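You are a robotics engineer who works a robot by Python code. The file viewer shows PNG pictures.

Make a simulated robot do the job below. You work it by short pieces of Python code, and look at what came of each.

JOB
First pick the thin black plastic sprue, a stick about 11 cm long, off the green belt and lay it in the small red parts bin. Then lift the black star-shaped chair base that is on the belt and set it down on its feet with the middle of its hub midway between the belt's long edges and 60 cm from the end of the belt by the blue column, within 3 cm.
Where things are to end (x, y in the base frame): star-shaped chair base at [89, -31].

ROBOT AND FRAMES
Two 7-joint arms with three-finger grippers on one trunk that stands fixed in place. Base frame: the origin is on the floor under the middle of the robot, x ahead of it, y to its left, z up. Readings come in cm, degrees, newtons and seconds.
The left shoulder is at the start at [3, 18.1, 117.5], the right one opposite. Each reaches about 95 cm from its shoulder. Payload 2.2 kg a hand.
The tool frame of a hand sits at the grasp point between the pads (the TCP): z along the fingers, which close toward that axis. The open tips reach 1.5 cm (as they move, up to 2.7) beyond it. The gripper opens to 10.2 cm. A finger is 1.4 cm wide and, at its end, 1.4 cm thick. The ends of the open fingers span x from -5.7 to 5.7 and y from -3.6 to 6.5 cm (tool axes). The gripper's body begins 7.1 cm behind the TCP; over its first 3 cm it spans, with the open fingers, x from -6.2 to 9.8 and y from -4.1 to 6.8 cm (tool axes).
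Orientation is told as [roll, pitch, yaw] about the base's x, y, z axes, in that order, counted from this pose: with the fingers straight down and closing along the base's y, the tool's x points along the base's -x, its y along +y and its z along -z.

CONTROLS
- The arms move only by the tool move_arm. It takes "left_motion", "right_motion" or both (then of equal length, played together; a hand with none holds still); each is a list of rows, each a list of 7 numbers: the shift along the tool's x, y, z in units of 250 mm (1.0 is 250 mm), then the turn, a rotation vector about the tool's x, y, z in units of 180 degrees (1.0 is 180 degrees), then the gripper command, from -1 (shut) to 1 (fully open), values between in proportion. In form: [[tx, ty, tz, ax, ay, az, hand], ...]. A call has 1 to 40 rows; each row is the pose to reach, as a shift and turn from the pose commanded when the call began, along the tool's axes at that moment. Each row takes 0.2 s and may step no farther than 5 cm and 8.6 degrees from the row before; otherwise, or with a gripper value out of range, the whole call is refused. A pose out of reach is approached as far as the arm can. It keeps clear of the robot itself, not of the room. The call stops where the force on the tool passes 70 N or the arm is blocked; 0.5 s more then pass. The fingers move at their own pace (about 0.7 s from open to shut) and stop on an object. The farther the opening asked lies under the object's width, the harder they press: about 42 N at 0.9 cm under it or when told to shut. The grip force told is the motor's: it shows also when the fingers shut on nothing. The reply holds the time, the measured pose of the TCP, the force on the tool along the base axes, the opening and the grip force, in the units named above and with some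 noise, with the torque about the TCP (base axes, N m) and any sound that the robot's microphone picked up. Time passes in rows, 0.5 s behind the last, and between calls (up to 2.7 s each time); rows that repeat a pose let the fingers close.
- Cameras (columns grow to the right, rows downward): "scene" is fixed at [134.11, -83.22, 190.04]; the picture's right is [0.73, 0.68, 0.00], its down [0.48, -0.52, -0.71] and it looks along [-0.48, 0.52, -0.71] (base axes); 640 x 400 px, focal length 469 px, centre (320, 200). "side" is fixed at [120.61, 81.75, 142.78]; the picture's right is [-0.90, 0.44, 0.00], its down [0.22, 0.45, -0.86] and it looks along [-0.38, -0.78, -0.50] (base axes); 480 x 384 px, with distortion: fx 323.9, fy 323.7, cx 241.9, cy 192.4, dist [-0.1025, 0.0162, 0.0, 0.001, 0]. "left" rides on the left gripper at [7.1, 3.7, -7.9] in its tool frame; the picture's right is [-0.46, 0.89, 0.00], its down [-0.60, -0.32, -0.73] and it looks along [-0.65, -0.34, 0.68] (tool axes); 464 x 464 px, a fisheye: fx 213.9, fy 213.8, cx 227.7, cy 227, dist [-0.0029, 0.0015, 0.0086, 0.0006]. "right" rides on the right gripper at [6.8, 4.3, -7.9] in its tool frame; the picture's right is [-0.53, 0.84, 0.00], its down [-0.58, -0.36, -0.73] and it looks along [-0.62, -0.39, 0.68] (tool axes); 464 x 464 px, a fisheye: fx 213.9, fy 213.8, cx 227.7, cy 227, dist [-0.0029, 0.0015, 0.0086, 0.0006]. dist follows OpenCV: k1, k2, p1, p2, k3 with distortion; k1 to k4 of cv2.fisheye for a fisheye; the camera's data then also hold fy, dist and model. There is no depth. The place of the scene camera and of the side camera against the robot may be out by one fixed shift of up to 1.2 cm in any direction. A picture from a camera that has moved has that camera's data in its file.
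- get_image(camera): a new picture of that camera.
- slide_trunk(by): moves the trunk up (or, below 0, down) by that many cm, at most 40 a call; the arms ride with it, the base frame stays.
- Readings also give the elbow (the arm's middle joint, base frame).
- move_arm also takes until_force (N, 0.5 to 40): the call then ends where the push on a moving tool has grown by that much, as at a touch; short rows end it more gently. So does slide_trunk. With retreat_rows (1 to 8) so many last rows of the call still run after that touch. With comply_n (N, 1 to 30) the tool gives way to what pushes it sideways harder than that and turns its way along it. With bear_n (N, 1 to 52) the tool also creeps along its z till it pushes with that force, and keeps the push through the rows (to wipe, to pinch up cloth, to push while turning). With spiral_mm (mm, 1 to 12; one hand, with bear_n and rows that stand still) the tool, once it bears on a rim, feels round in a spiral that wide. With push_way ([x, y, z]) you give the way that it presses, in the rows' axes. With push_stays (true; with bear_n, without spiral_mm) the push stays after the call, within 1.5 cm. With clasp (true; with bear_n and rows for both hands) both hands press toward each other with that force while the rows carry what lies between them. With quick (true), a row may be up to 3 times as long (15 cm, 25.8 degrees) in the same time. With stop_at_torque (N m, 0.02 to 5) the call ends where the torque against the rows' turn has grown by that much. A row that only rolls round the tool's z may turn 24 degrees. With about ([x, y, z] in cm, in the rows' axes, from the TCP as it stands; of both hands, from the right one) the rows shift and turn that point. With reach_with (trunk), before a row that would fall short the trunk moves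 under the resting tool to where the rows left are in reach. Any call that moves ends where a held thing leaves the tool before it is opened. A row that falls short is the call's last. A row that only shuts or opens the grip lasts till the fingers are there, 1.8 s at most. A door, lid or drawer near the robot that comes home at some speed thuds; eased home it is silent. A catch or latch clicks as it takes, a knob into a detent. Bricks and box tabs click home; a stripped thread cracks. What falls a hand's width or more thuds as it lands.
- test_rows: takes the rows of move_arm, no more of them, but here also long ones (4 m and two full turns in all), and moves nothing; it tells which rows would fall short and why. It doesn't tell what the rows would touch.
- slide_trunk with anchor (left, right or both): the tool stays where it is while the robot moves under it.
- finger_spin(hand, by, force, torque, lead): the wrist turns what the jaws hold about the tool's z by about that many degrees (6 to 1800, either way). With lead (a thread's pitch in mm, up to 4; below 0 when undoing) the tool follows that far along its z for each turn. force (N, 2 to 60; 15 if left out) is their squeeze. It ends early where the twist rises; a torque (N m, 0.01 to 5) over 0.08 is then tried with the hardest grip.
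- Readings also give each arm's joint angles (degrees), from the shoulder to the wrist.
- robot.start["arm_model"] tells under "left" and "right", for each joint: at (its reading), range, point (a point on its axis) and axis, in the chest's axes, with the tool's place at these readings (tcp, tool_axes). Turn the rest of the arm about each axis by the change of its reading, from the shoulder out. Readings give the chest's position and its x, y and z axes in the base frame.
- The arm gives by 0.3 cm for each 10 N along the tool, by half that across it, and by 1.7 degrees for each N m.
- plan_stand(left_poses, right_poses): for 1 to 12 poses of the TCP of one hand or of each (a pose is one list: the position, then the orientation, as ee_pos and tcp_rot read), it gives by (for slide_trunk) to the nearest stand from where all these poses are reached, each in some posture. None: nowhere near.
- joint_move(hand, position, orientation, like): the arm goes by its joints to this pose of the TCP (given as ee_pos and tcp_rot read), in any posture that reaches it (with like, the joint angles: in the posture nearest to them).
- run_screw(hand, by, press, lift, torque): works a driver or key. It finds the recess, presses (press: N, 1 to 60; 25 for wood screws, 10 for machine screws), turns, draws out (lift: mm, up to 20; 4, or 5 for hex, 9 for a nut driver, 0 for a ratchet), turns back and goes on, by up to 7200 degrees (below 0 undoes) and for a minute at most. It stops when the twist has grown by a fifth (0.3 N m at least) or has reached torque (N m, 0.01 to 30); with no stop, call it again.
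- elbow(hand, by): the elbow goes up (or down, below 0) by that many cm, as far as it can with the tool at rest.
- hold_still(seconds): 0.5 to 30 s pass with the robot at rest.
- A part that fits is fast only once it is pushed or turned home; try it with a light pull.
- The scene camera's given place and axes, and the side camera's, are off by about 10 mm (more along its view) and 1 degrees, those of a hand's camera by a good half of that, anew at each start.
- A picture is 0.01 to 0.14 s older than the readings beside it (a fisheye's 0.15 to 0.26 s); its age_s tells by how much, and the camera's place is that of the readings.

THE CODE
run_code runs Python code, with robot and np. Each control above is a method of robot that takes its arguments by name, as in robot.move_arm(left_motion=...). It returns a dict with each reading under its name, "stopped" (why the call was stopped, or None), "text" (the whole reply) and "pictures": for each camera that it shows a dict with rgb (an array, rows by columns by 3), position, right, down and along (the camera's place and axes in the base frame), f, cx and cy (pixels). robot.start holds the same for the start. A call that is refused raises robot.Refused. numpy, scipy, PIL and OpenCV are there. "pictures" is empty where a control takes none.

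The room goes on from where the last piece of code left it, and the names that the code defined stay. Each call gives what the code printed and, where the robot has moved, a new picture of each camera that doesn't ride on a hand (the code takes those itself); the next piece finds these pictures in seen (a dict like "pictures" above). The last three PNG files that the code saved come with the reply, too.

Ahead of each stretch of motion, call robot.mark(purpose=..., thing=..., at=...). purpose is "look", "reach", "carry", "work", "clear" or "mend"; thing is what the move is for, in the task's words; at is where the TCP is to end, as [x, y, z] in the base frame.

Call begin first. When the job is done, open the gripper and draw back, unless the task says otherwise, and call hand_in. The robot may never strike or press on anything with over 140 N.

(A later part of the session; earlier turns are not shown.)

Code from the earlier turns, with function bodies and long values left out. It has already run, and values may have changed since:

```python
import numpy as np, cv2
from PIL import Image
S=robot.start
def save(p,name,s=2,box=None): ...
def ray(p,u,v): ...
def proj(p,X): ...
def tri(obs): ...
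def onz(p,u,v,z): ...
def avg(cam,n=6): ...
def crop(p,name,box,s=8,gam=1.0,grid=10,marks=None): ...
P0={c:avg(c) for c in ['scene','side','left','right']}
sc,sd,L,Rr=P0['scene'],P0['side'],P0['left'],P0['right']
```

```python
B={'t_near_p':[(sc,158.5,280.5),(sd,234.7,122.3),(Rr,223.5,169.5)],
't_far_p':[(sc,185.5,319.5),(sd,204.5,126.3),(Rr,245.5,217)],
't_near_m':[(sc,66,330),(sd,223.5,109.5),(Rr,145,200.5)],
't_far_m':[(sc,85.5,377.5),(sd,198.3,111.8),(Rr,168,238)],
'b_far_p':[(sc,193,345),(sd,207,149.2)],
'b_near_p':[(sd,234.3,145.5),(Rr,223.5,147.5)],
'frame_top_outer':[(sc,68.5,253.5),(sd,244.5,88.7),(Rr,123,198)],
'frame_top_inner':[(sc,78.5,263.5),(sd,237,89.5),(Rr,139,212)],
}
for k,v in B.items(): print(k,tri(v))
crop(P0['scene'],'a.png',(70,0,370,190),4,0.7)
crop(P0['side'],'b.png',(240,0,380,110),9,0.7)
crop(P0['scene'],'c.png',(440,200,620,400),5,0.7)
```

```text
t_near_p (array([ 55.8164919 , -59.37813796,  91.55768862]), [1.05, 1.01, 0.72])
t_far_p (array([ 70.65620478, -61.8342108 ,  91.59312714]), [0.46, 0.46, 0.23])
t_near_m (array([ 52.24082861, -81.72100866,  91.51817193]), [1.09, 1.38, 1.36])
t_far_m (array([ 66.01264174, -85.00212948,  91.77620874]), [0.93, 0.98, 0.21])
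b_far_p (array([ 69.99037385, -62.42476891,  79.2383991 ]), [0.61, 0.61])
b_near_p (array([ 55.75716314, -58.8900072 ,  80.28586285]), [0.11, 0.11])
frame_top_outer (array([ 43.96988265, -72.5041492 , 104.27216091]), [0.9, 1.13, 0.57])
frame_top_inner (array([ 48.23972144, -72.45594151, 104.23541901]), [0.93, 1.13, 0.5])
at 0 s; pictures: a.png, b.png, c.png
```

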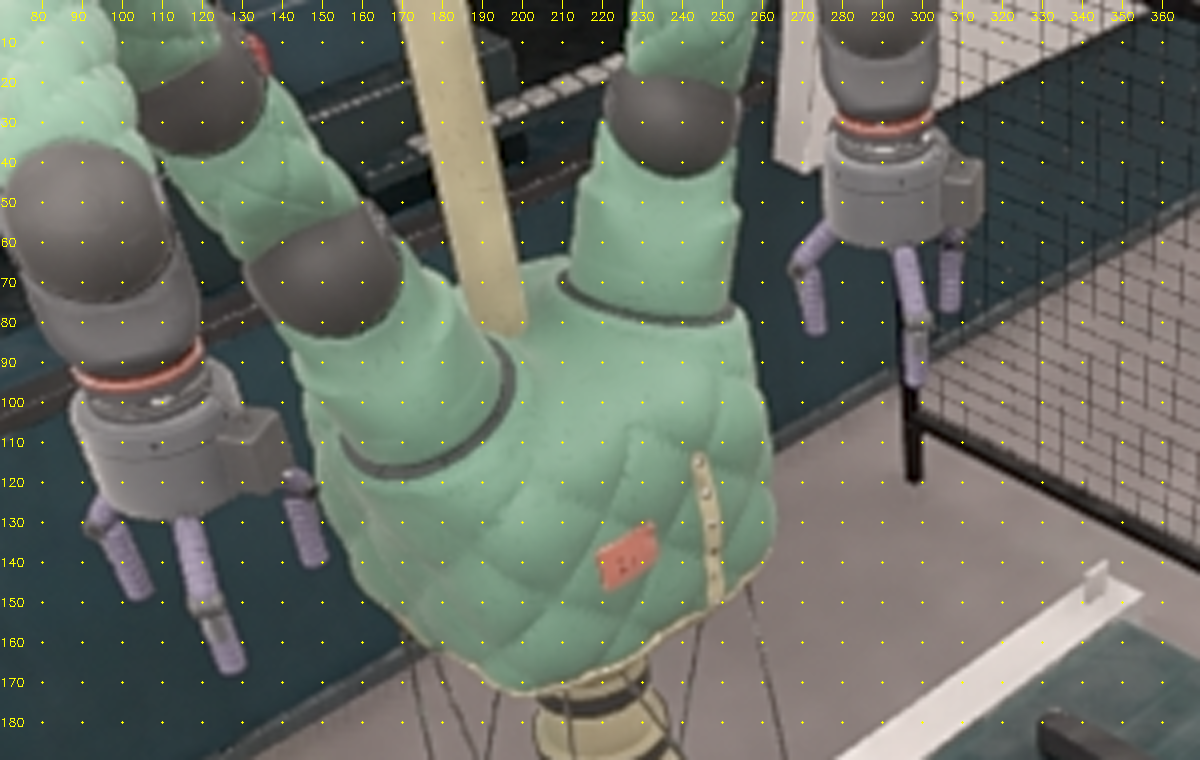

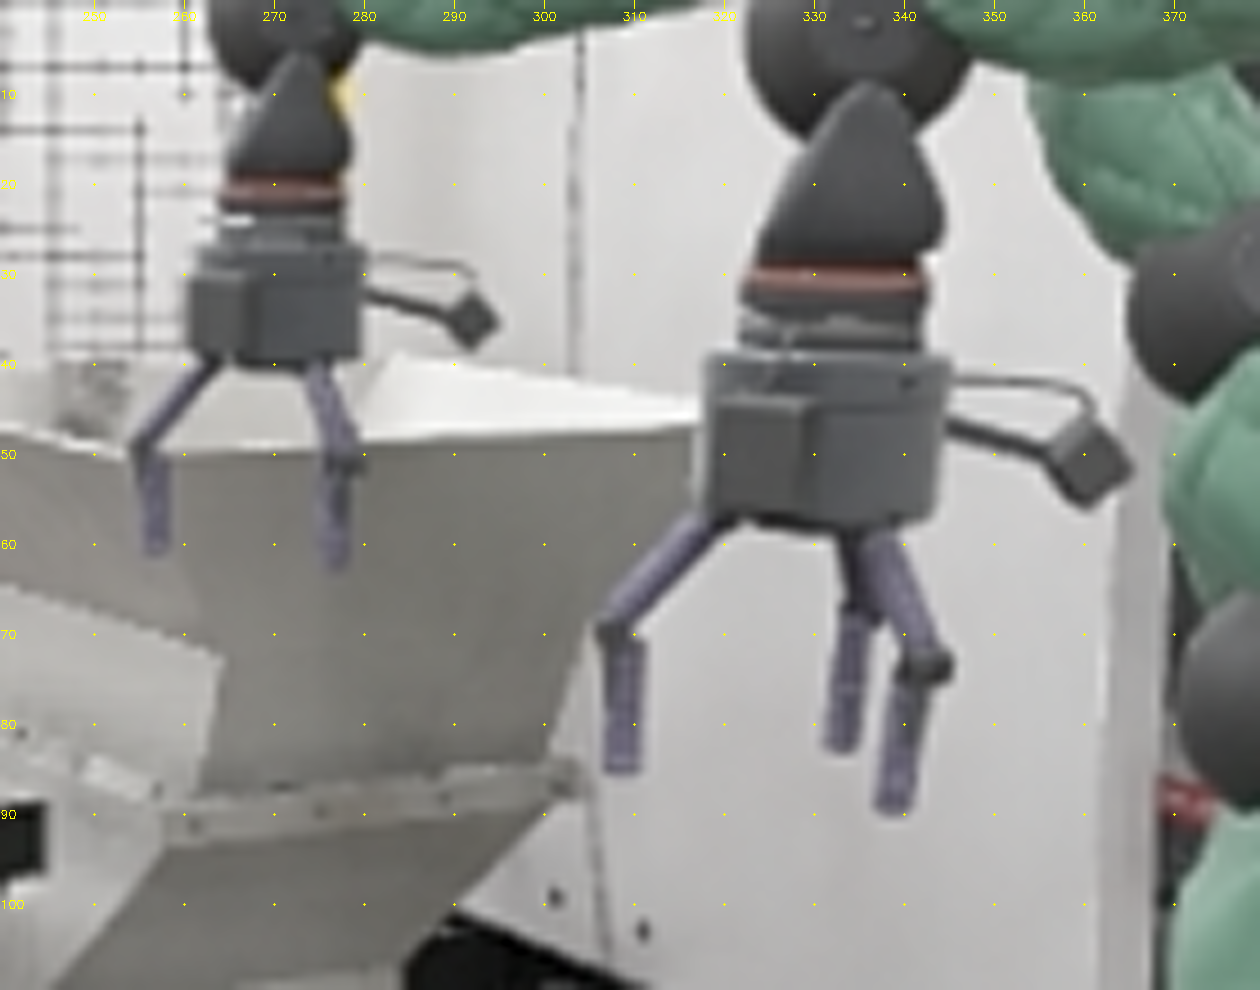

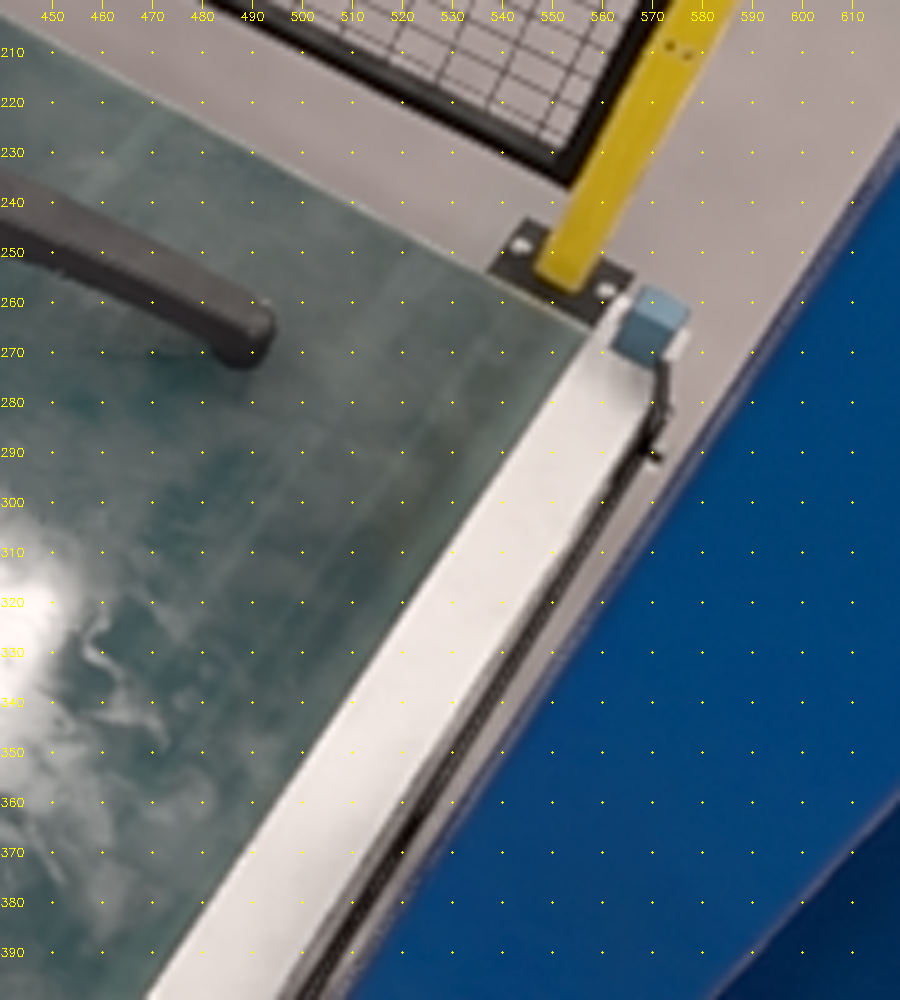

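```python
crop(P0['side'],'a.png',(290,110,440,290),7,0.7)
crop(P0['left'],'b.png',(120,0,440,150),4.5,0.7)
crop(P0['side'],'c.png',(40,50,200,384),4,0.7)
```

```text
at 0 s; pictures: a.png, b.png, c.png
```

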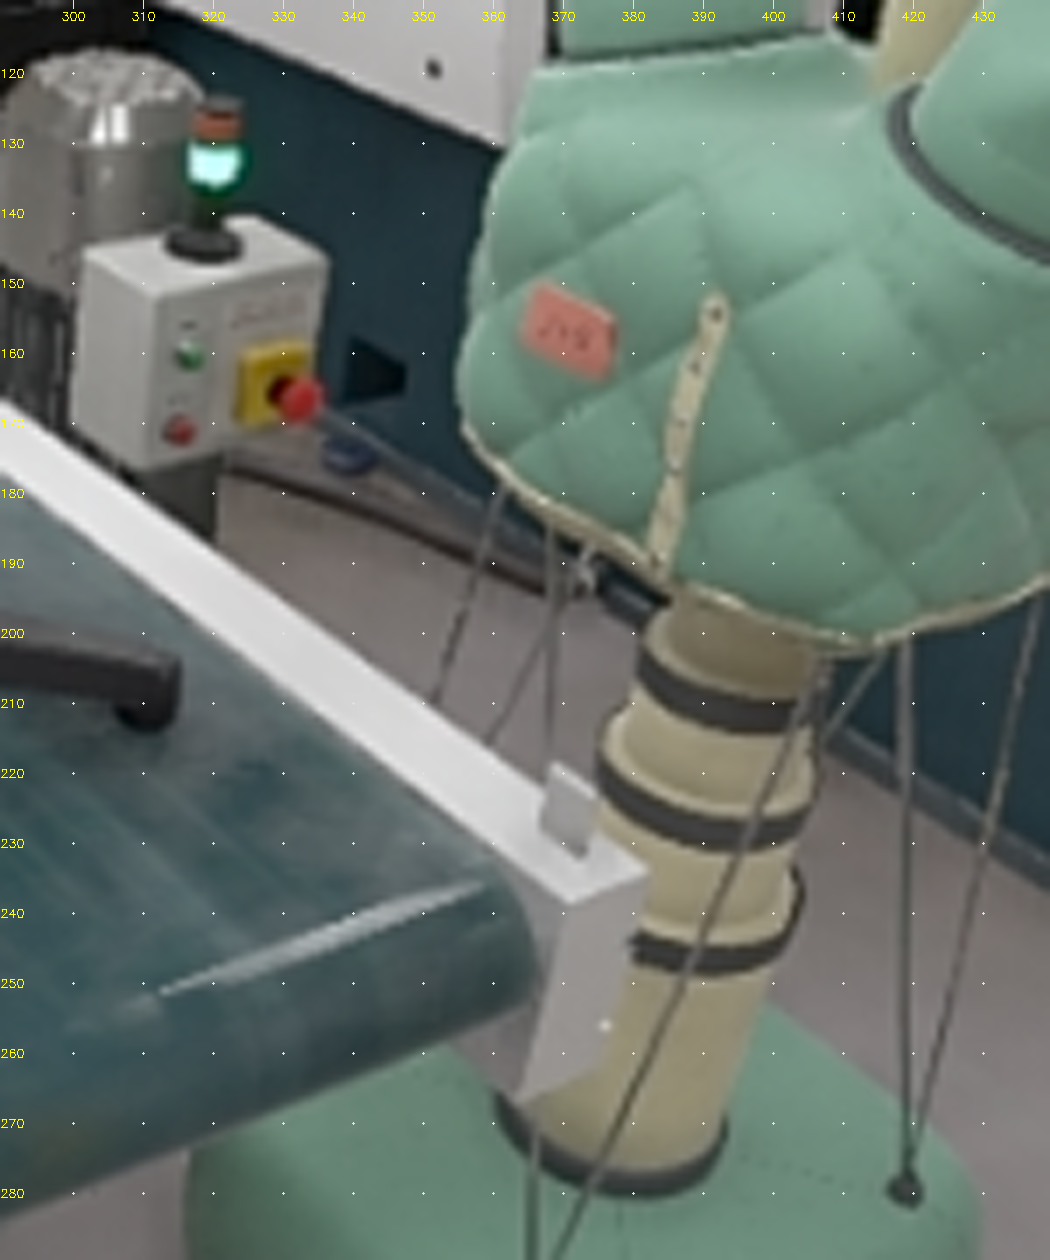

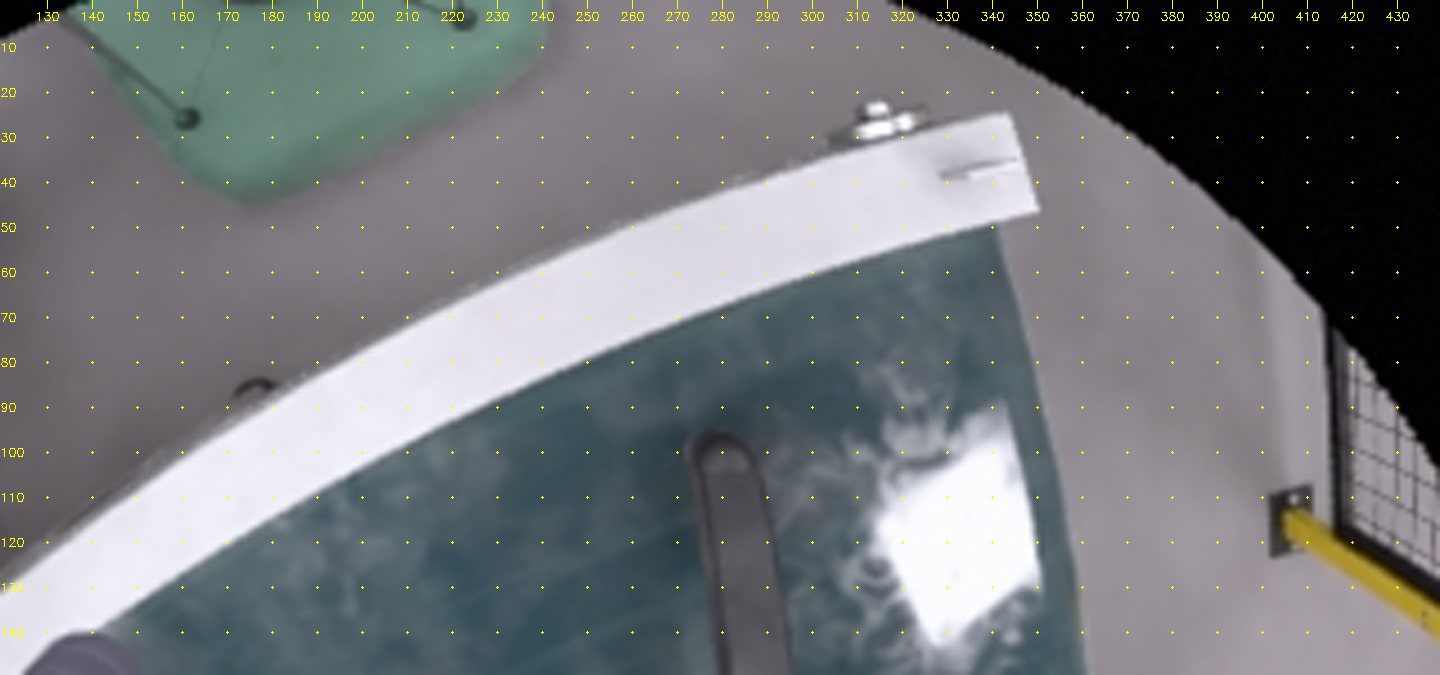

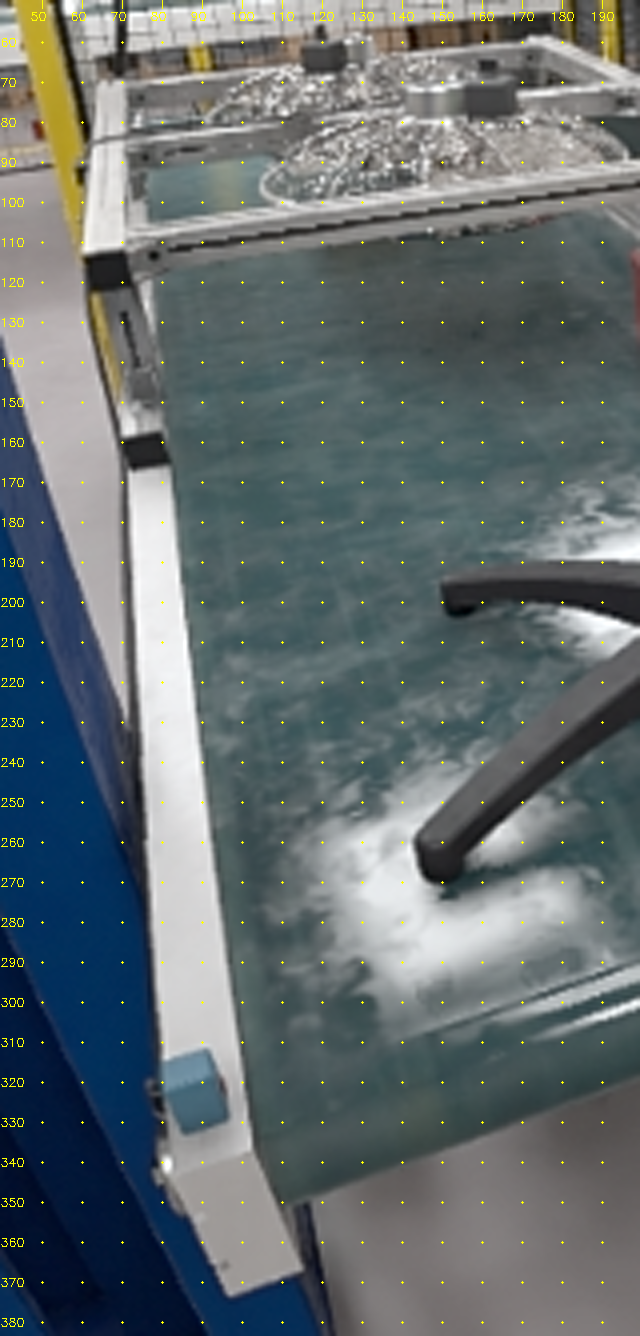

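```python
crop(P0['scene'],'a.png',(50,150,290,290),6,0.7)
crop(P0['left'],'b.png',(0,30,240,360),4,0.7)
crop(P0['right'],'c.png',(40,130,340,370),4.5,0.7)
```

```text
at 0 s; pictures: a.png, b.png, c.png
```

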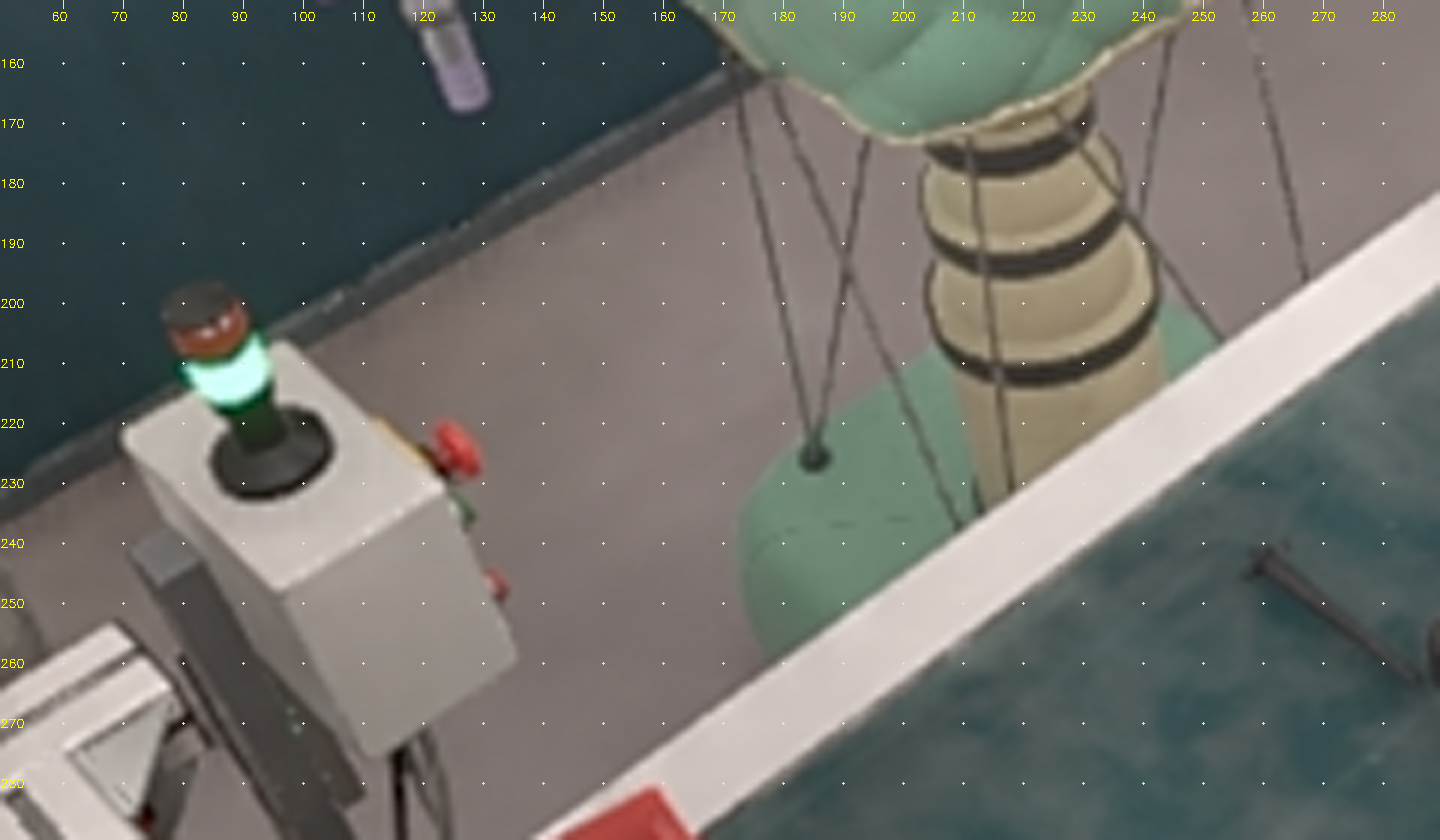

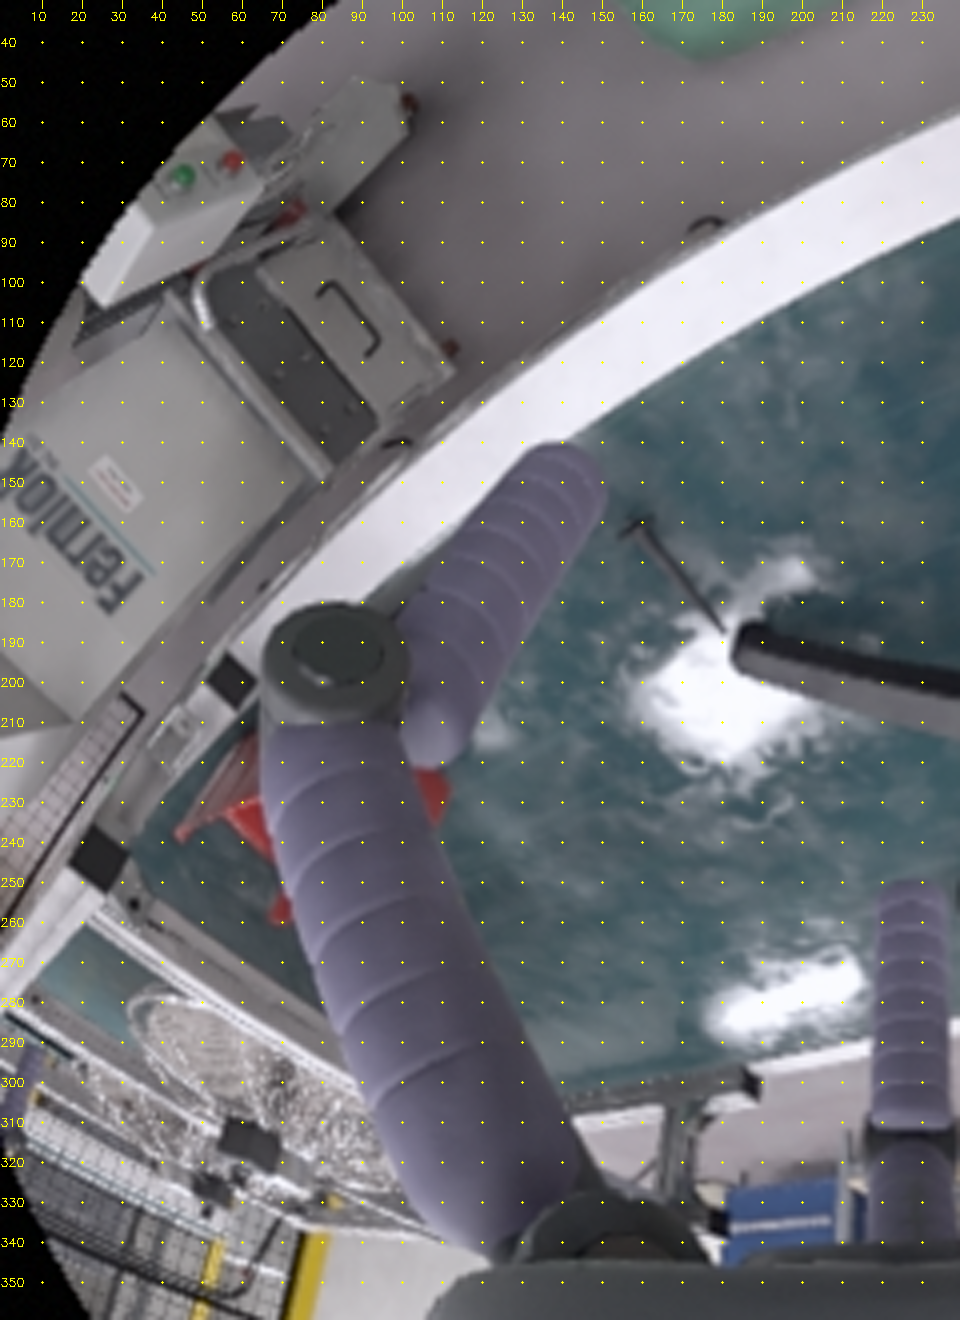

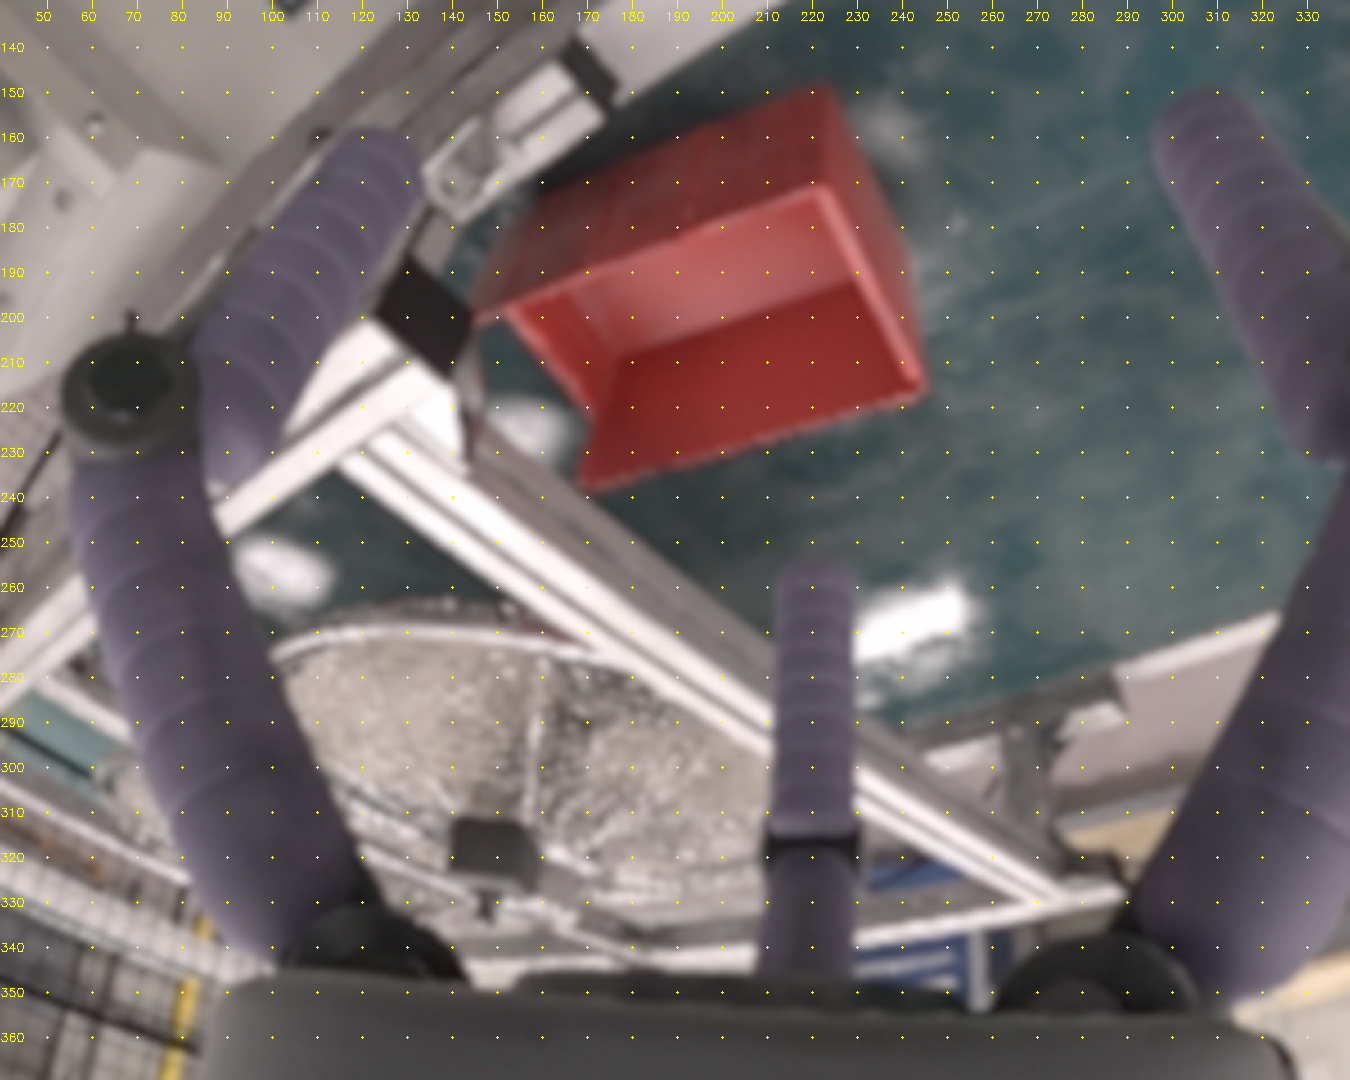

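```python
from scipy.spatial.transform import Rotation as Rot, Slerp
from scipy.optimize import least_squares
R0=np.diag([-1.,1,-1])
def Rm(rpy): return Rot.from_euler('xyz',rpy,degrees=True).as_matrix()@R0
def rpy(R): return Rot.from_matrix(R@R0.T).as_euler('xyz',degrees=True)
def corr(p,c):
    q=dict(p); A=np.array([p['right'],p['down'],p['along']]).T
    A2=A@Rot.from_rotvec(np.radians(c[3:6])).as_matrix()
    q['position']=np.array(p['position'])+A@c[:3]; q['right'],q['down'],q['along']=A2.T; return q
PT={
'hub':dict(scene=(391,219.3),side=(224.7,195.5),left=(293,219.2),right=(438,171.8)),
'head':dict(scene=(260,242.5),side=(262,171),left=(159,161.2),right=(337.5,102.5)),
'stip':dict(scene=(286,263),left=(180.7,187.5)),
'A':dict(scene=(292.5,256),side=(237.5,173.5),left=(187,194.5),right=(357,144)),
'B':dict(scene=(333.5,180),side=(311,204),left=(281,103)),
'C':dict(scene=(436.5,184.5),side=(277,270),left=(377,168)),
'D':dict(scene=(489.5,263.5),side=(149,258.5),left=(331,243.5)),
'E':dict(scene=(394,323),side=(154,194.5),left=(243,257)),
'b1':dict(scene=(158.7,280.2),side=(234.7,122.3),right=(223.5,169.7)),
'b2':dict(scene=(185.5,319.5),side=(204.5,126.3),right=(245.5,217)),
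'b3':dict(scene=(65.5,330),side=(224,109.5),right=(144,201),left=(43,238)),
'b4':dict(scene=(85.5,377.5),side=(197.8,111.8),right=(168,238.5),left=(69,260.5)),
'bb2':dict(scene=(193,345),side=(207,149.2)),
'bb1':dict(side=(234.3,145.5),right=(223.5,147.5)),
'f1':dict(scene=(68.7,253.3),side=(244.5,88.7),right=(122.5,199),left=(16.3,244.7)),
'f2':dict(scene=(78.5,263.5),side=(237.2,89.5),right=(138,213.5),left=(27,252.7)),
'fl':dict(side=(241.7,131.8),right=(170.5,146.5),left=(57,199.5)),
'r1':dict(scene=(355,148),side=(371,238.7),left=(350.5,46.3)),
'r2':dict(scene=(346.5,143.3),side=(382.3,234),left=(343.8,24.5)),
'box1':dict(scene=(123.5,231),side=(311.7,152),left=(38,85)),
'box2':dict(scene=(96,248),side=(301.3,145.5),left=(26,106)),
'box3':dict(scene=(135.7,259),side=(310,177),left=(65,76)),
'btn':dict(scene=(132.5,247),side=(315.3,171.3),left=(57.5,69.7)),
'beacon':dict(scene=(83,200),side=(321,124.3)),
'tag':dict(scene=(226.5,138.5),side=(370.8,156.8)),
'plate':dict(scene=(415,187.3),left=(402,123.3)),
'ball':dict(side=(365.5,297.7),left=(222.7,3.7)),
'sens':dict(scene=(570.5,265),side=(88.5,322),right=(451.7,216)),
}
AN=[('left',(0,5.75,1.5),dict(scene=(307,76.3),side=(338.7,89.6))),('left',(-5,-2.88,1.5),dict(scene=(298,95.3),side=(308.7,85.2))),('left',(5,-2.88,1.5),dict(scene=(273.5,82),side=(333,82.8))),
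('right',(0,5.75,1.5),dict(scene=(148,139.5),side=(276.8,62.7))),('right',(-5,-2.88,1.5),dict(scene=(127.6,166),side=(257,61))),('right',(5,-2.88,1.5),dict(scene=(104.3,147.8)))]
cams=['scene','side','left','right']
OBS={k:[(c,P0[c],uv) for c,uv in v.items()] for k,v in PT.items()}
ANC=[(np.array(S[h+'_ee_pos'])+Rm(S[h+'_tcp_rot'])@np.array(t),c,P0[c],uv) for h,t,o in AN for c,uv in o.items()]
def BA(verbose=True):
    names=list(OBS); X0=np.array([tri([(p,*uv) for c,p,uv in OBS[k]])[0] for k in names])
    def res(x):
        C={c:x[6*i:6*i+6] for i,c in enumerate(cams)}; X=dict(zip(names,x[24:].reshape(-1,3))); r=[]; cache={}
        def cp(c,p):
            if id(p) not in cache: cache[id(p)]=corr(p,C[c])
            return cache[id(p)]
        for k in names:
            w=1.2 if k in 'A B C D E b3 b4 sens'.split() else 0.5
            for c,p,uv in OBS[k]: r+=list((proj(cp(c,p),X[k])-uv)/w)
        for Y,c,p,uv in ANC: r+=list((proj(cp(c,p),Y)-uv)/0.7)
        for c in cams:
            s=(1.0,0.8) if c in('scene','side') else (0.4,0.45)
            r+=list(C[c][:3]/s[0])+list(C[c][3:]/s[1])
        zs=np.array([X[k][2] for k in 'ABCDE']); r+=list((zs-zs.mean())/0.3)
        r.append((X['plate'][2]-0.5)/0.7); r.append((X['fl'][2]-2.25-X['r1'][2])/0.3)
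        return np.array(r)
    s=least_squares(res,np.r_[np.zeros(24),X0.ravel()],loss='soft_l1')
    C={c:s.x[6*i:6*i+6] for i,c in enumerate(cams)}; X=dict(zip(names,s.x[24:].reshape(-1,3)))
    if verbose:
        print('rms',np.sqrt(np.mean(s.fun**2)))
        for c in cams: print(c,C[c].round(2))
        for k in names: print(k,X[k].round(2),[float(np.linalg.norm(proj(corr(p,C[c]),X[k])-uv).round(1)) for c,p,uv in OBS[k]])
        print([ (proj(corr(p,C[c]),Y)-uv).round(1).tolist() for Y,c,p,uv in ANC])
    return C,X
CC,XX=BA()
Q={c:corr(P0[c],CC[c]) for c in cams}
```

```text
rms 8.199606947638657
scene [ 0.18 -0.19 -0.31  0.66  0.47  0.79]
side [ 0.46 -0.61 -0.11 -0.31 -0.23  0.31]
left [ 0.12  0.41 -0.04  0.09  0.18 -0.28]
right [ 0.62  0.25 -0.51  0.05  0.14 -0.24]
hub [86.48  0.3  90.3 ] [0.3, 0.5, 0.6, 0.3]
head [ 58.1  -26.32  80.81] [0.7, 0.4, 0.5, 0.3]
stip [ 68.96 -26.38  80.25] [0.4, 0.4]
A [ 70.4  -24.8   83.12] [0.3, 0.4, 0.5, 1.0]
B [57.74  8.05 83.25] [0.3, 0.5, 0.2]
C [85.   29.95 83.21] [0.7, 0.2, 0.5]
D [114.26  10.76  83.25] [0.5, 0.4, 0.3]
E [105.17 -23.06  83.22] [0.3, 0.6, 0.1]
b1 [ 55.82 -57.98  92.24] [0.3, 0.9, 0.4]
b2 [ 70.5  -60.53  92.49] [0.4, 0.8, 0.5]
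b3 [ 51.83 -80.67  92.37] [0.8, 0.7, 4.5, 1.1]
b4 [ 66.15 -83.48  92.71] [0.2, 0.1, 1.0, 1.2]
bb2 [ 69.96 -60.79  80.18] [0.2, 0.4]
bb1 [ 56.06 -58.3   80.26] [0.3, 0.2]
f1 [ 44.1  -70.94 105.22] [0.3, 0.1, 0.3, 0.2]
f2 [ 48.33 -71.   105.13] [0.7, 0.3, 1.0, 0.4]
fl [ 47.11 -68.36  82.98] [0.0, 0.4, 0.6]
r1 [50.37 29.37 80.67] [0.5, 0.3, 0.3]
r2 [45.29 29.4  80.51] [1.4, 0.2, 0.4]
box1 [ 13.27 -49.05  71.84] [0.1, 0.6, 0.3]
box2 [ 13.5  -59.17  72.07] [0.1, 0.2, 0.2]
box3 [ 13.25 -49.14  56.68] [0.1, 0.7, 0.5]
btn [ 10.58 -47.72  60.09] [0.2, 0.1, 0.2]
beacon [  4.99 -54.27  85.  ] [0.2, 0.3]
tag [17.87 -4.74 88.07] [0.2, 0.2]
plate [75.92 34.71 72.9 ] [2.7, 31.8]
ball [19.91 12.01 20.25] [0.5, 0.5]
sens [131.6   25.82  83.13] [0.9, 0.6, 0.3]
[[-0.2, 0.2], [0.0, -0.2], [0.5, -0.7], [0.0, -0.0], [-0.2, 0.0], [0.0, -0.2], [-0.0, 0.1], [-0.3, -0.1], [0.1, -0.1], [-0.3, -0.1], [0.3, -0.1]]
at 0 s; pictures: none, as the robot has not moved
```

```python
del OBS['plate']; OBS['b3']=[o for o in OBS['b3'] if o[0]!='right']
import inspect
def BA(verbose=True,show=None):
    names=list(OBS); X0=np.array([tri([(p,*uv) for c,p,uv in OBS[k]])[0] for k in names])
    def res(x):
        C={c:x[6*i:6*i+6] for i,c in enumerate(cams)}; X=dict(zip(names,x[24:].reshape(-1,3))); r=[]; cache={}
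        def cp(c,p):
            if id(p) not in cache: cache[id(p)]=corr(p,C[c])
            return cache[id(p)]
        for k in names:
            w=1.2 if k in 'A B C D E b3 b4 sens'.split() else 0.5
            for c,p,uv in OBS[k]: r+=list((proj(cp(c,p),X[k])-uv)/(w*p.get('w',1)))
        for Y,c,p,uv in ANC: r+=list((proj(cp(c,p),Y)-uv)/0.6)
        for c in cams:
            s=(1.0,0.8) if c in('scene','side') else (0.4,0.45)
            r+=list(C[c][:3]/s[0])+list(C[c][3:]/s[1])
        zs=np.array([X[k][2] for k in 'ABCDE']); r+=list((zs-zs.mean())/0.3)
        return np.array(r)
    s=least_squares(res,np.r_[np.zeros(24),X0.ravel()],loss='soft_l1')
    C={c:s.x[6*i:6*i+6] for i,c in enumerate(cams)}; X=dict(zip(names,s.x[24:].reshape(-1,3)))
    if verbose:
        print('rms',np.sqrt(np.mean(s.fun**2)))
        for c in cams: print(c,C[c].round(2))
        for k in (show or names): print(k,X[k].round(2),[float(np.linalg.norm(proj(corr(p,C[c]),X[k])-uv).round(1)) for c,p,uv in OBS[k]])
    return C,X
CC,XX=BA()
Q={c:corr(P0[c],CC[c]) for c in cams}
for uv in [(58,271.5),(96,313),(150,373),(41,287),(131,398)]: print('crossbar',uv,onz(Q['scene'],*uv,XX['f1'][2]).round(1))
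for uv in [(558,266),(520,323),(469,398),(350,155),(240,234),(167,289)]: print('edge',uv,onz(Q['scene'],*uv,80.5).round(1))
for uv in [(102,337),(83,165.5),(371,238.7),(262,155)]: print('edge side',uv,onz(Q['side'],*uv,80.5).round(1))
print('sprue',[onz(Q[c],*uv,80.6).round(2) for c,p,uv in OBS['head']],[onz(Q[c],*uv,80.3).round(2) for c,p,uv in OBS['stip']])
crop(P0['scene'],'a.png',(250,230,305,275),20,0.6,5)
crop(P0['left'],'b.png',(145,150,200,200),20,0.6,5)
crop(P0['side'],'c.png',(225,160,275,190),20,0.6,5)
```

```text
rms 0.5338936711315154
scene [ 0.34 -0.36 -0.31  0.59  0.41  0.76]
side [ 0.47 -0.71 -0.15 -0.34 -0.26  0.37]
left [ 0.05  0.59 -0.09  0.11  0.24 -0.19]
right [ 0.56  0.31 -0.37  0.1   0.24 -0.16]
hub [86.54  0.26 90.4 ] [0.1, 0.4, 0.4, 0.3]
head [ 58.17 -26.35  80.87] [0.7, 0.5, 0.5, 0.3]
stip [ 69.04 -26.42  80.34] [0.3, 0.3]
A [ 70.47 -24.84  83.21] [0.3, 0.5, 0.5, 0.9]
B [57.82  8.03 83.33] [0.1, 0.4, 0.2]
C [85.08 29.93 83.32] [0.9, 0.2, 0.8]
D [114.31  10.73  83.36] [0.4, 0.3, 0.2]
E [105.23 -23.07  83.34] [0.3, 0.6, 0.3]
b1 [ 55.87 -57.98  92.27] [0.3, 0.9, 0.4]
b2 [ 70.53 -60.52  92.51] [0.4, 0.7, 0.5]
b3 [ 51.96 -80.84  92.68] [0.3, 0.3, 0.4]
b4 [ 66.18 -83.48  92.7 ] [0.2, 0.2, 0.9, 1.2]
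bb2 [ 70.02 -60.8   80.23] [0.2, 0.3]
bb1 [ 56.12 -58.27  80.31] [0.3, 0.2]
f1 [ 44.15 -70.92 105.24] [0.4, 0.1, 0.5, 0.2]
f2 [ 48.36 -70.99 105.14] [0.6, 0.4, 0.8, 0.4]
fl [ 47.18 -68.27  83.09] [0.1, 0.3, 0.6]
r1 [50.48 29.42 80.72] [0.9, 0.2, 0.3]
r2 [45.4  29.44 80.56] [1.0, 0.3, 0.5]
box1 [ 13.28 -49.12  71.79] [0.1, 0.6, 0.3]
box2 [ 13.51 -59.24  72.03] [0.1, 0.2, 0.3]
box3 [ 13.25 -49.22  56.58] [0.1, 0.7, 0.5]
btn [ 10.58 -47.8   60.  ] [0.1, 0.1, 0.2]
beacon [  4.97 -54.34  84.95] [0.2, 0.3]
tag [17.86 -4.79 88.02] [0.2, 0.2]
ball [20.07 12.09 20.33] [0.4, 0.4]
sens [131.63  25.8   83.25] [0.6, 0.4, 0.2]
crossbar (58, 271.5) [ 47.3 -75.2 105.2]
crossbar (96, 313) [ 63.6 -74.9 105.2]
crossbar (150, 373) [ 83.2 -74.8 105.2]
crossbar (41, 287) [ 48.6 -79.6 105.2]
crossbar (131, 398) [ 84.7 -79.8 105.2]
edge (558, 266) [129.1  25.8  80.5]
edge (520, 323) [129.2   0.7  80.5]
edge (469, 398) [129.1 -25.9  80.5]
edge (350, 155) [51.3 25.  80.5]
edge (240, 234) [ 50.5 -28.   80.5]
edge (167, 289) [ 50.8 -55.3  80.5]
edge side (102, 337) [129.6  28.8  80.5]
edge side (83, 165.5) [128.5 -69.5  80.5]
edge side (371, 238.7) [50.3 29.3 80.5]
edge side (262, 155) [ 49.7 -41.3  80.5]
sprue [array([ 57.74, -26.24,  80.6 ]), array([ 58.  , -26.39,  80.6 ]), array([ 58.38, -26.43,  80.6 ]), array([ 58.33, -26.33,  80.6 ])] [array([ 69.08, -26.35,  80.3 ]), array([ 68.98, -26.52,  80.3 ])]
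at 0 s; pictures: a.png, b.png, c.png
```

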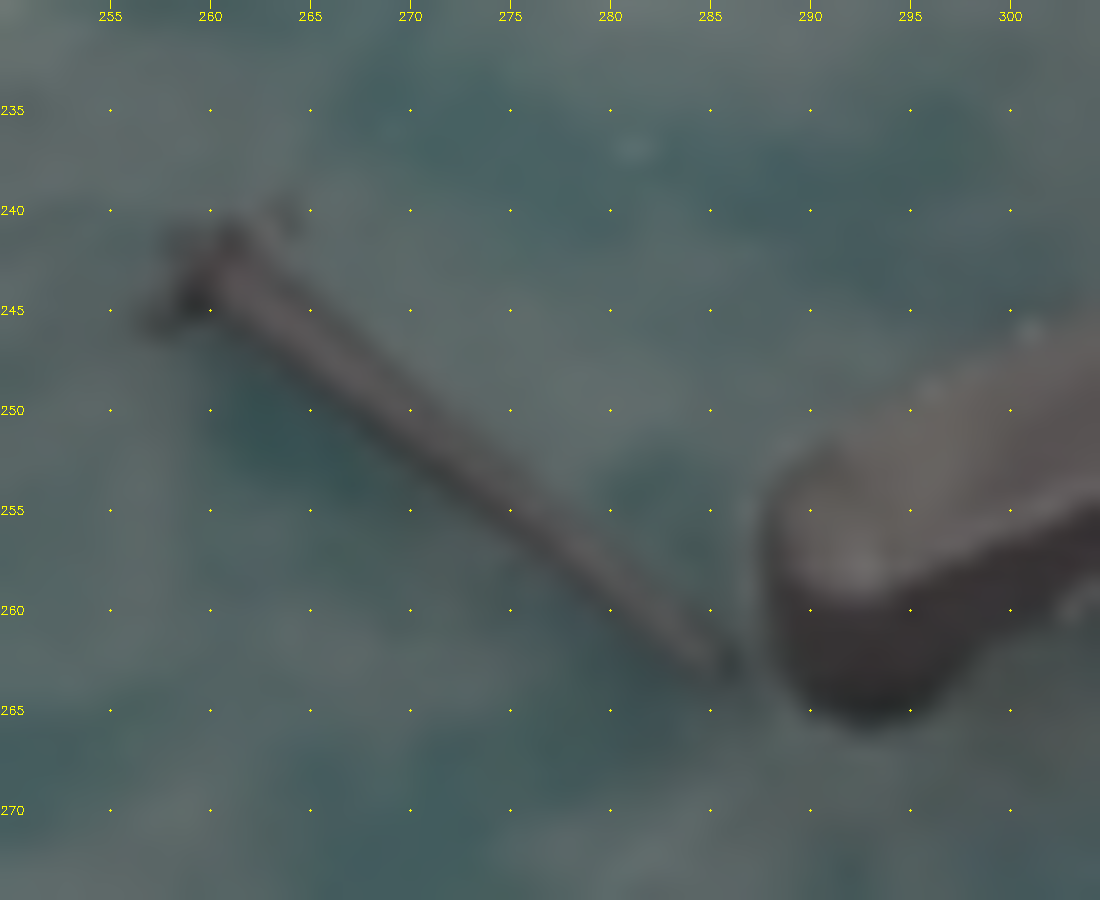

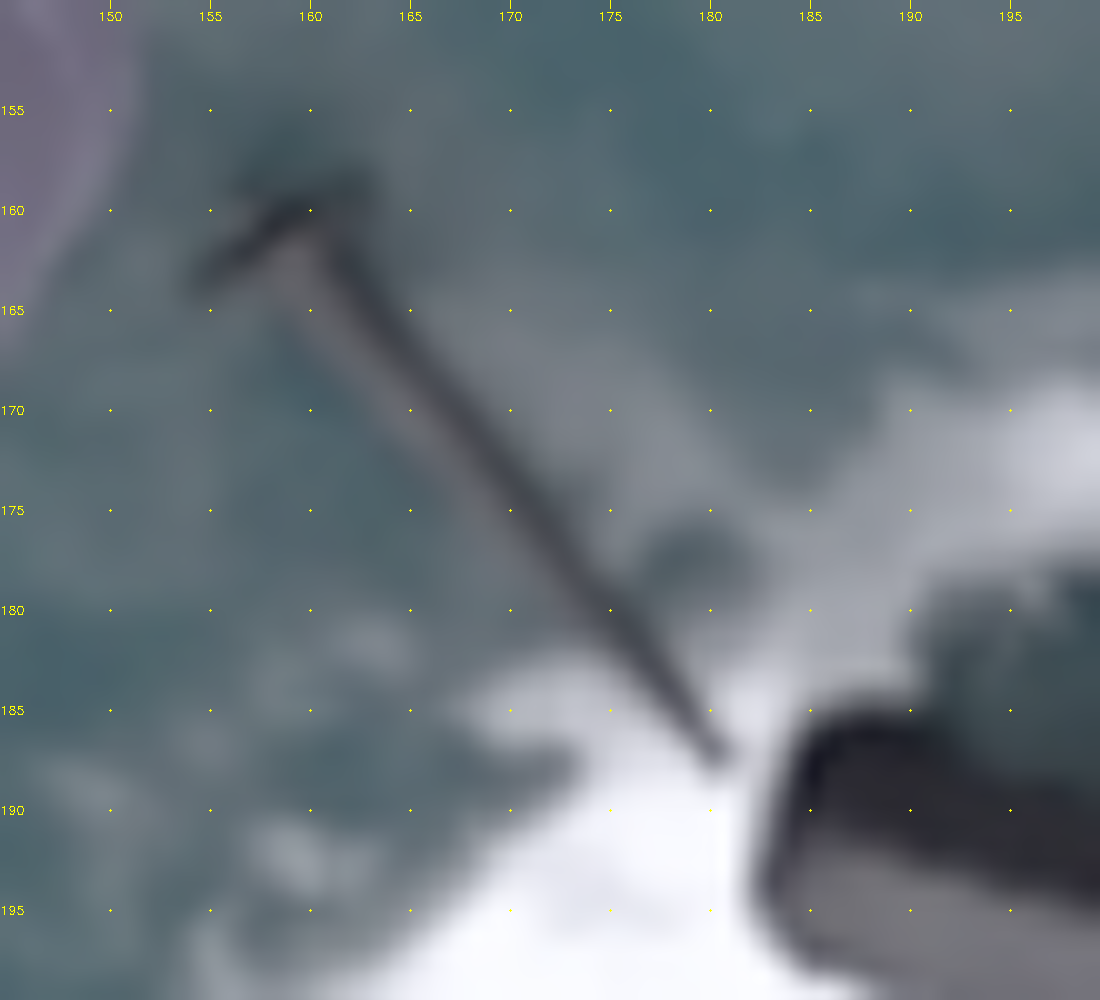

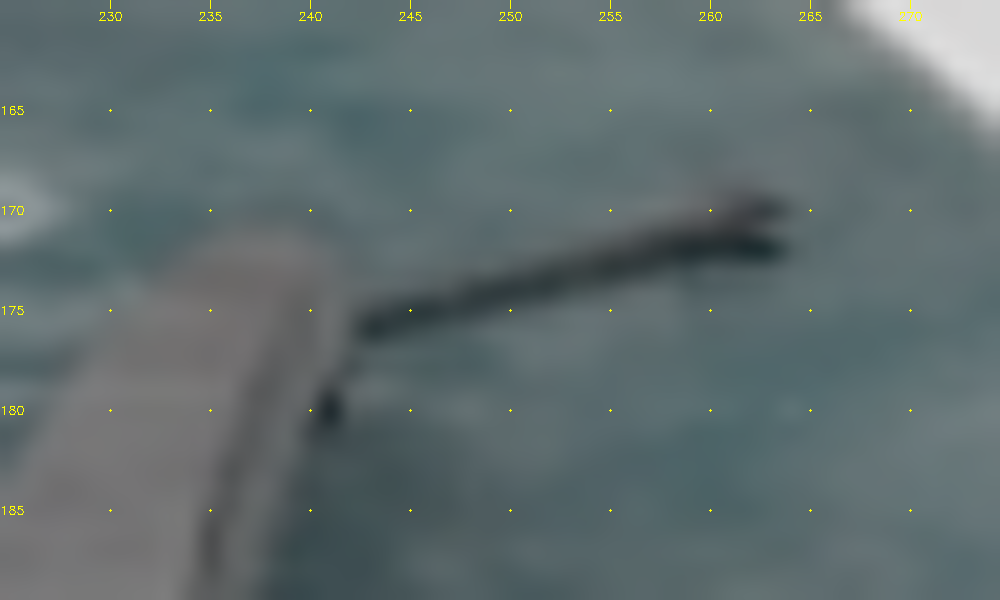

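```python
AM=S['arm_model']
def fk(h,q,chest,axes=None):
    m=AM[h]; Rr_=np.eye(3); t=np.zeros(3); pts=[]
    for i in range(7):
        p=np.array(m['point'][i]); a=np.array(m['axis'][i]); a=a/np.linalg.norm(a)
        pts.append(Rr_@p+t)
        Ri=Rot.from_rotvec(a*np.radians(q[i]-m['at'][i])).as_matrix()
        t=t+Rr_@(p-Ri@p); Rr_=Rr_@Ri
    A=np.array(S['chest axes'] if axes is None else axes).T
    return A@(Rr_@np.array(m['tcp'])+t)+chest, A@Rr_@np.array(m['tool_axes']).T, np.array(pts)@A.T+chest
ch0=np.array(S['chest position'])
print(fk('right',S['right_joint angles'],ch0)[:2])
best=max((np.linalg.norm(fk('right',[0,0,a,b,0,0,0],ch0)[2][5]-fk('right',[0,0,a,b,0,0,0],ch0)[2][1]),a,b) for a in range(-26,30,4) for b in range(2,40,4)); print(best)
SH={h:fk(h,S[h+'_joint angles'],ch0)[2][1] for h in('left','right')}; print(SH)
def grip_pts(opening,camdir=32.3):
    P=[]
    for z in np.arange(-7.1,-13,-1.4):
        for a in np.radians(np.arange(0,360,20)): P.append((4.4*np.cos(a),4.4*np.sin(a),z,0))
    for z in np.arange(-14,-24,-2): P.append((0,0,z,4.0))
    u=np.array([np.cos(np.radians(150)),np.sin(np.radians(150))]);v=np.array([-u[1],u[0]])
    for r in(5,6.3):
        for s in(-1.8,0,1.8):
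            for z in(-7.3,-9.3,-11.3): P.append((*(r*u+s*v),z,0))
    u=np.array([np.cos(np.radians(camdir)),np.sin(np.radians(camdir))])
    P.append((*(9.1*u),-8.9,2.0)); P.append((*(9*u),-11.2,.5)); P.append((*(6.5*u),-9.7,.6));P.append((*(6.5*u),-11.5,.4))
    R=opening/2+.7; tip=2.7-1.2*((R-2.2)/3.6)**2
    for a in np.radians([90,210,330]):
        for z in np.linspace(tip-.5,tip-4.5,4): P.append((R*np.cos(a),R*np.sin(a),z,.7))
        P.append(((R+.5)*np.cos(a),(R+.5)*np.sin(a),tip-4.8,.9))
        P.append(((R+3.3)/2*np.cos(a),(R+3.3)/2*np.sin(a),(tip-4.8-7.1)/2,.8))
    return np.array(P)
bu=np.array([np.cos(np.radians(-10)),np.sin(np.radians(-10)),0]); bv=np.array([bu[1],-bu[0],0]); bo=np.array([55.9,-58.0,0])
def sdbox(P,lo,hi):
    c=(np.array(lo)+hi)/2; e=(np.array(hi)-lo)/2; q=np.abs(P-c)-e
    return np.linalg.norm(np.maximum(q,0),axis=1)+np.minimum(q.max(1),0)
def clear_env(W,rad):
    Bp=np.c_[(W-bo)@bu,(W-bo)@bv,W[:,2]]
    d=dict(near=sdbox(Bp,(0,0,80),(.5,23.3,92.6)),far=sdbox(Bp,(14.3,0,80),(14.9,23.3,92.6)),back=sdbox(Bp,(0,0,80),(14.9,1.1,92.6)),front=sdbox(Bp,(0,22.3,80),(14.9,23.3,88)),
      bar=sdbox(W,(44,-79.7,100.6),(135,-75,105.3)),side=sdbox(W,(44,-150,100.6),(48.7,-70.9,105.3)),gus=sdbox(W,(48,-75,100.6),(51.5,-72.5,105.3)))
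    return {k:float((v-rad).min()) for k,v in d.items()}
def leanR(yaw,ldir,lean):
    # fingers lean so that they point toward ldir (deg) 
    ax=np.array([np.sin(np.radians(ldir)),-np.cos(np.radians(ldir)),0])
    return Rot.from_rotvec(ax*np.radians(lean)).as_matrix()@Rm([0,0,yaw])
def sprue_pts(pickyaw,gx=62.3):
    W=np.array([[x,-26.4,80.5,.5] for x in np.linspace(57.5,69,6)]+[[58.2,-26.4+s,80.5,.3] for s in(-1.4,1.4)])
    return np.c_[(W[:,:3]-[gx,-26.4,82.8])@Rm([0,0,pickyaw]),W[:,3]]
from scipy.optimize import differential_evolution
def evalp(x,py,dz=-10,gap=.3,full=False):
    R=leanR(x[2],x[3],x[4]); G=np.r_[grip_pts(3.2),sprue_pts(py)]
    W=G[:,:3]@R.T; z=80.35+gap-(W[:,2]-G[:,3]).min(); p=np.array([x[0],x[1],z]); W=W+p
    c=clear_env(W,G[:,3]); wr=p-22.85*R[:,2]; reach=np.linalg.norm(wr-SH['right']-[0,0,dz])
    tilt=abs(W[-8,2]-W[-3,2])
    if full: return p.round(2),{k:round(v,1) for k,v in c.items()},round(reach,1),round(tilt,1)
    return -min(c.values())+2*max(0,reach-70.5)+.15*tilt
for py,yr in[(60,(90,125)),(120,(100,125)),(-60,(-205,-120)),(-120,(-205,-120)),(0,(0,125))]:
    s=differential_evolution(evalp,[(56,70),(-76,-62),yr,(-90,10),(5,45)],args=(py,),seed=1,maxiter=60,tol=1e-3)
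    print(py,s.x.round(1),evalp(s.x,py,full=True))
```

```text
(array([ 42.12399412, -49.23211031, 123.48331864]), array([[-1.00000897e+00,  1.74564929e-03,  2.13602878e-03],
       [ 1.75675972e-03,  1.00000105e+00,  7.05681998e-05],
       [-2.13577897e-03,  7.36253162e-05, -1.00001276e+00]]))
(np.float64(72.57826273113497), -10, 18)
{'left': array([  3.08763233,  17.94875724, 117.36861155]), 'right': array([  3.07326077, -18.30131524, 117.36786155])}
60 [ 59.1 -67.1 120.2 -33.3   9.6] (array([ 59.1 , -67.05,  83.73]), {'near': 0.1, 'far': 6.4, 'back': 0.6, 'front': 5.7, 'bar': 4.5, 'side': 5.4, 'gus': 4.7}, np.float64(70.5), np.float64(0.1))
120 [ 60.1 -67.6 120.7 -89.4  19.7] (array([ 60.06, -67.57,  84.2 ]), {'near': -0.0, 'far': 1.3, 'back': 0.2, 'front': 9.1, 'bar': 3.3, 'side': 10.0, 'gus': 7.6}, np.float64(70.5), np.float64(0.0))
-60 [  64.7  -67.3 -156.8  -17.6   22.9] (array([ 64.66, -67.3 ,  84.25]), {'near': 1.4, 'far': 1.4, 'back': 1.4, 'front': 7.4, 'bar': 5.7, 'side': 6.0, 'gus': 5.3}, np.float64(70.5), np.float64(0.8))
-120 [  62.   -67.7 -167.9  -65.7   18.2] (array([ 62.  , -67.65,  84.76]), {'near': 0.6, 'far': 0.6, 'back': 0.7, 'front': 8.9, 'bar': 6.5, 'side': 8.6, 'gus': 7.3}, np.float64(70.5), np.float64(3.4))
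0 [ 60.8 -69.6  17.4 -72.8  20.6] (array([ 60.79, -69.56,  84.22]), {'near': 0.5, 'far': 0.7, 'back': 0.5, 'front': 7.7, 'bar': 6.3, 'side': 8.5, 'gus': 7.4}, np.float64(70.5), np.float64(0.0))
at 0 s; pictures: none, as the robot has not moved
```

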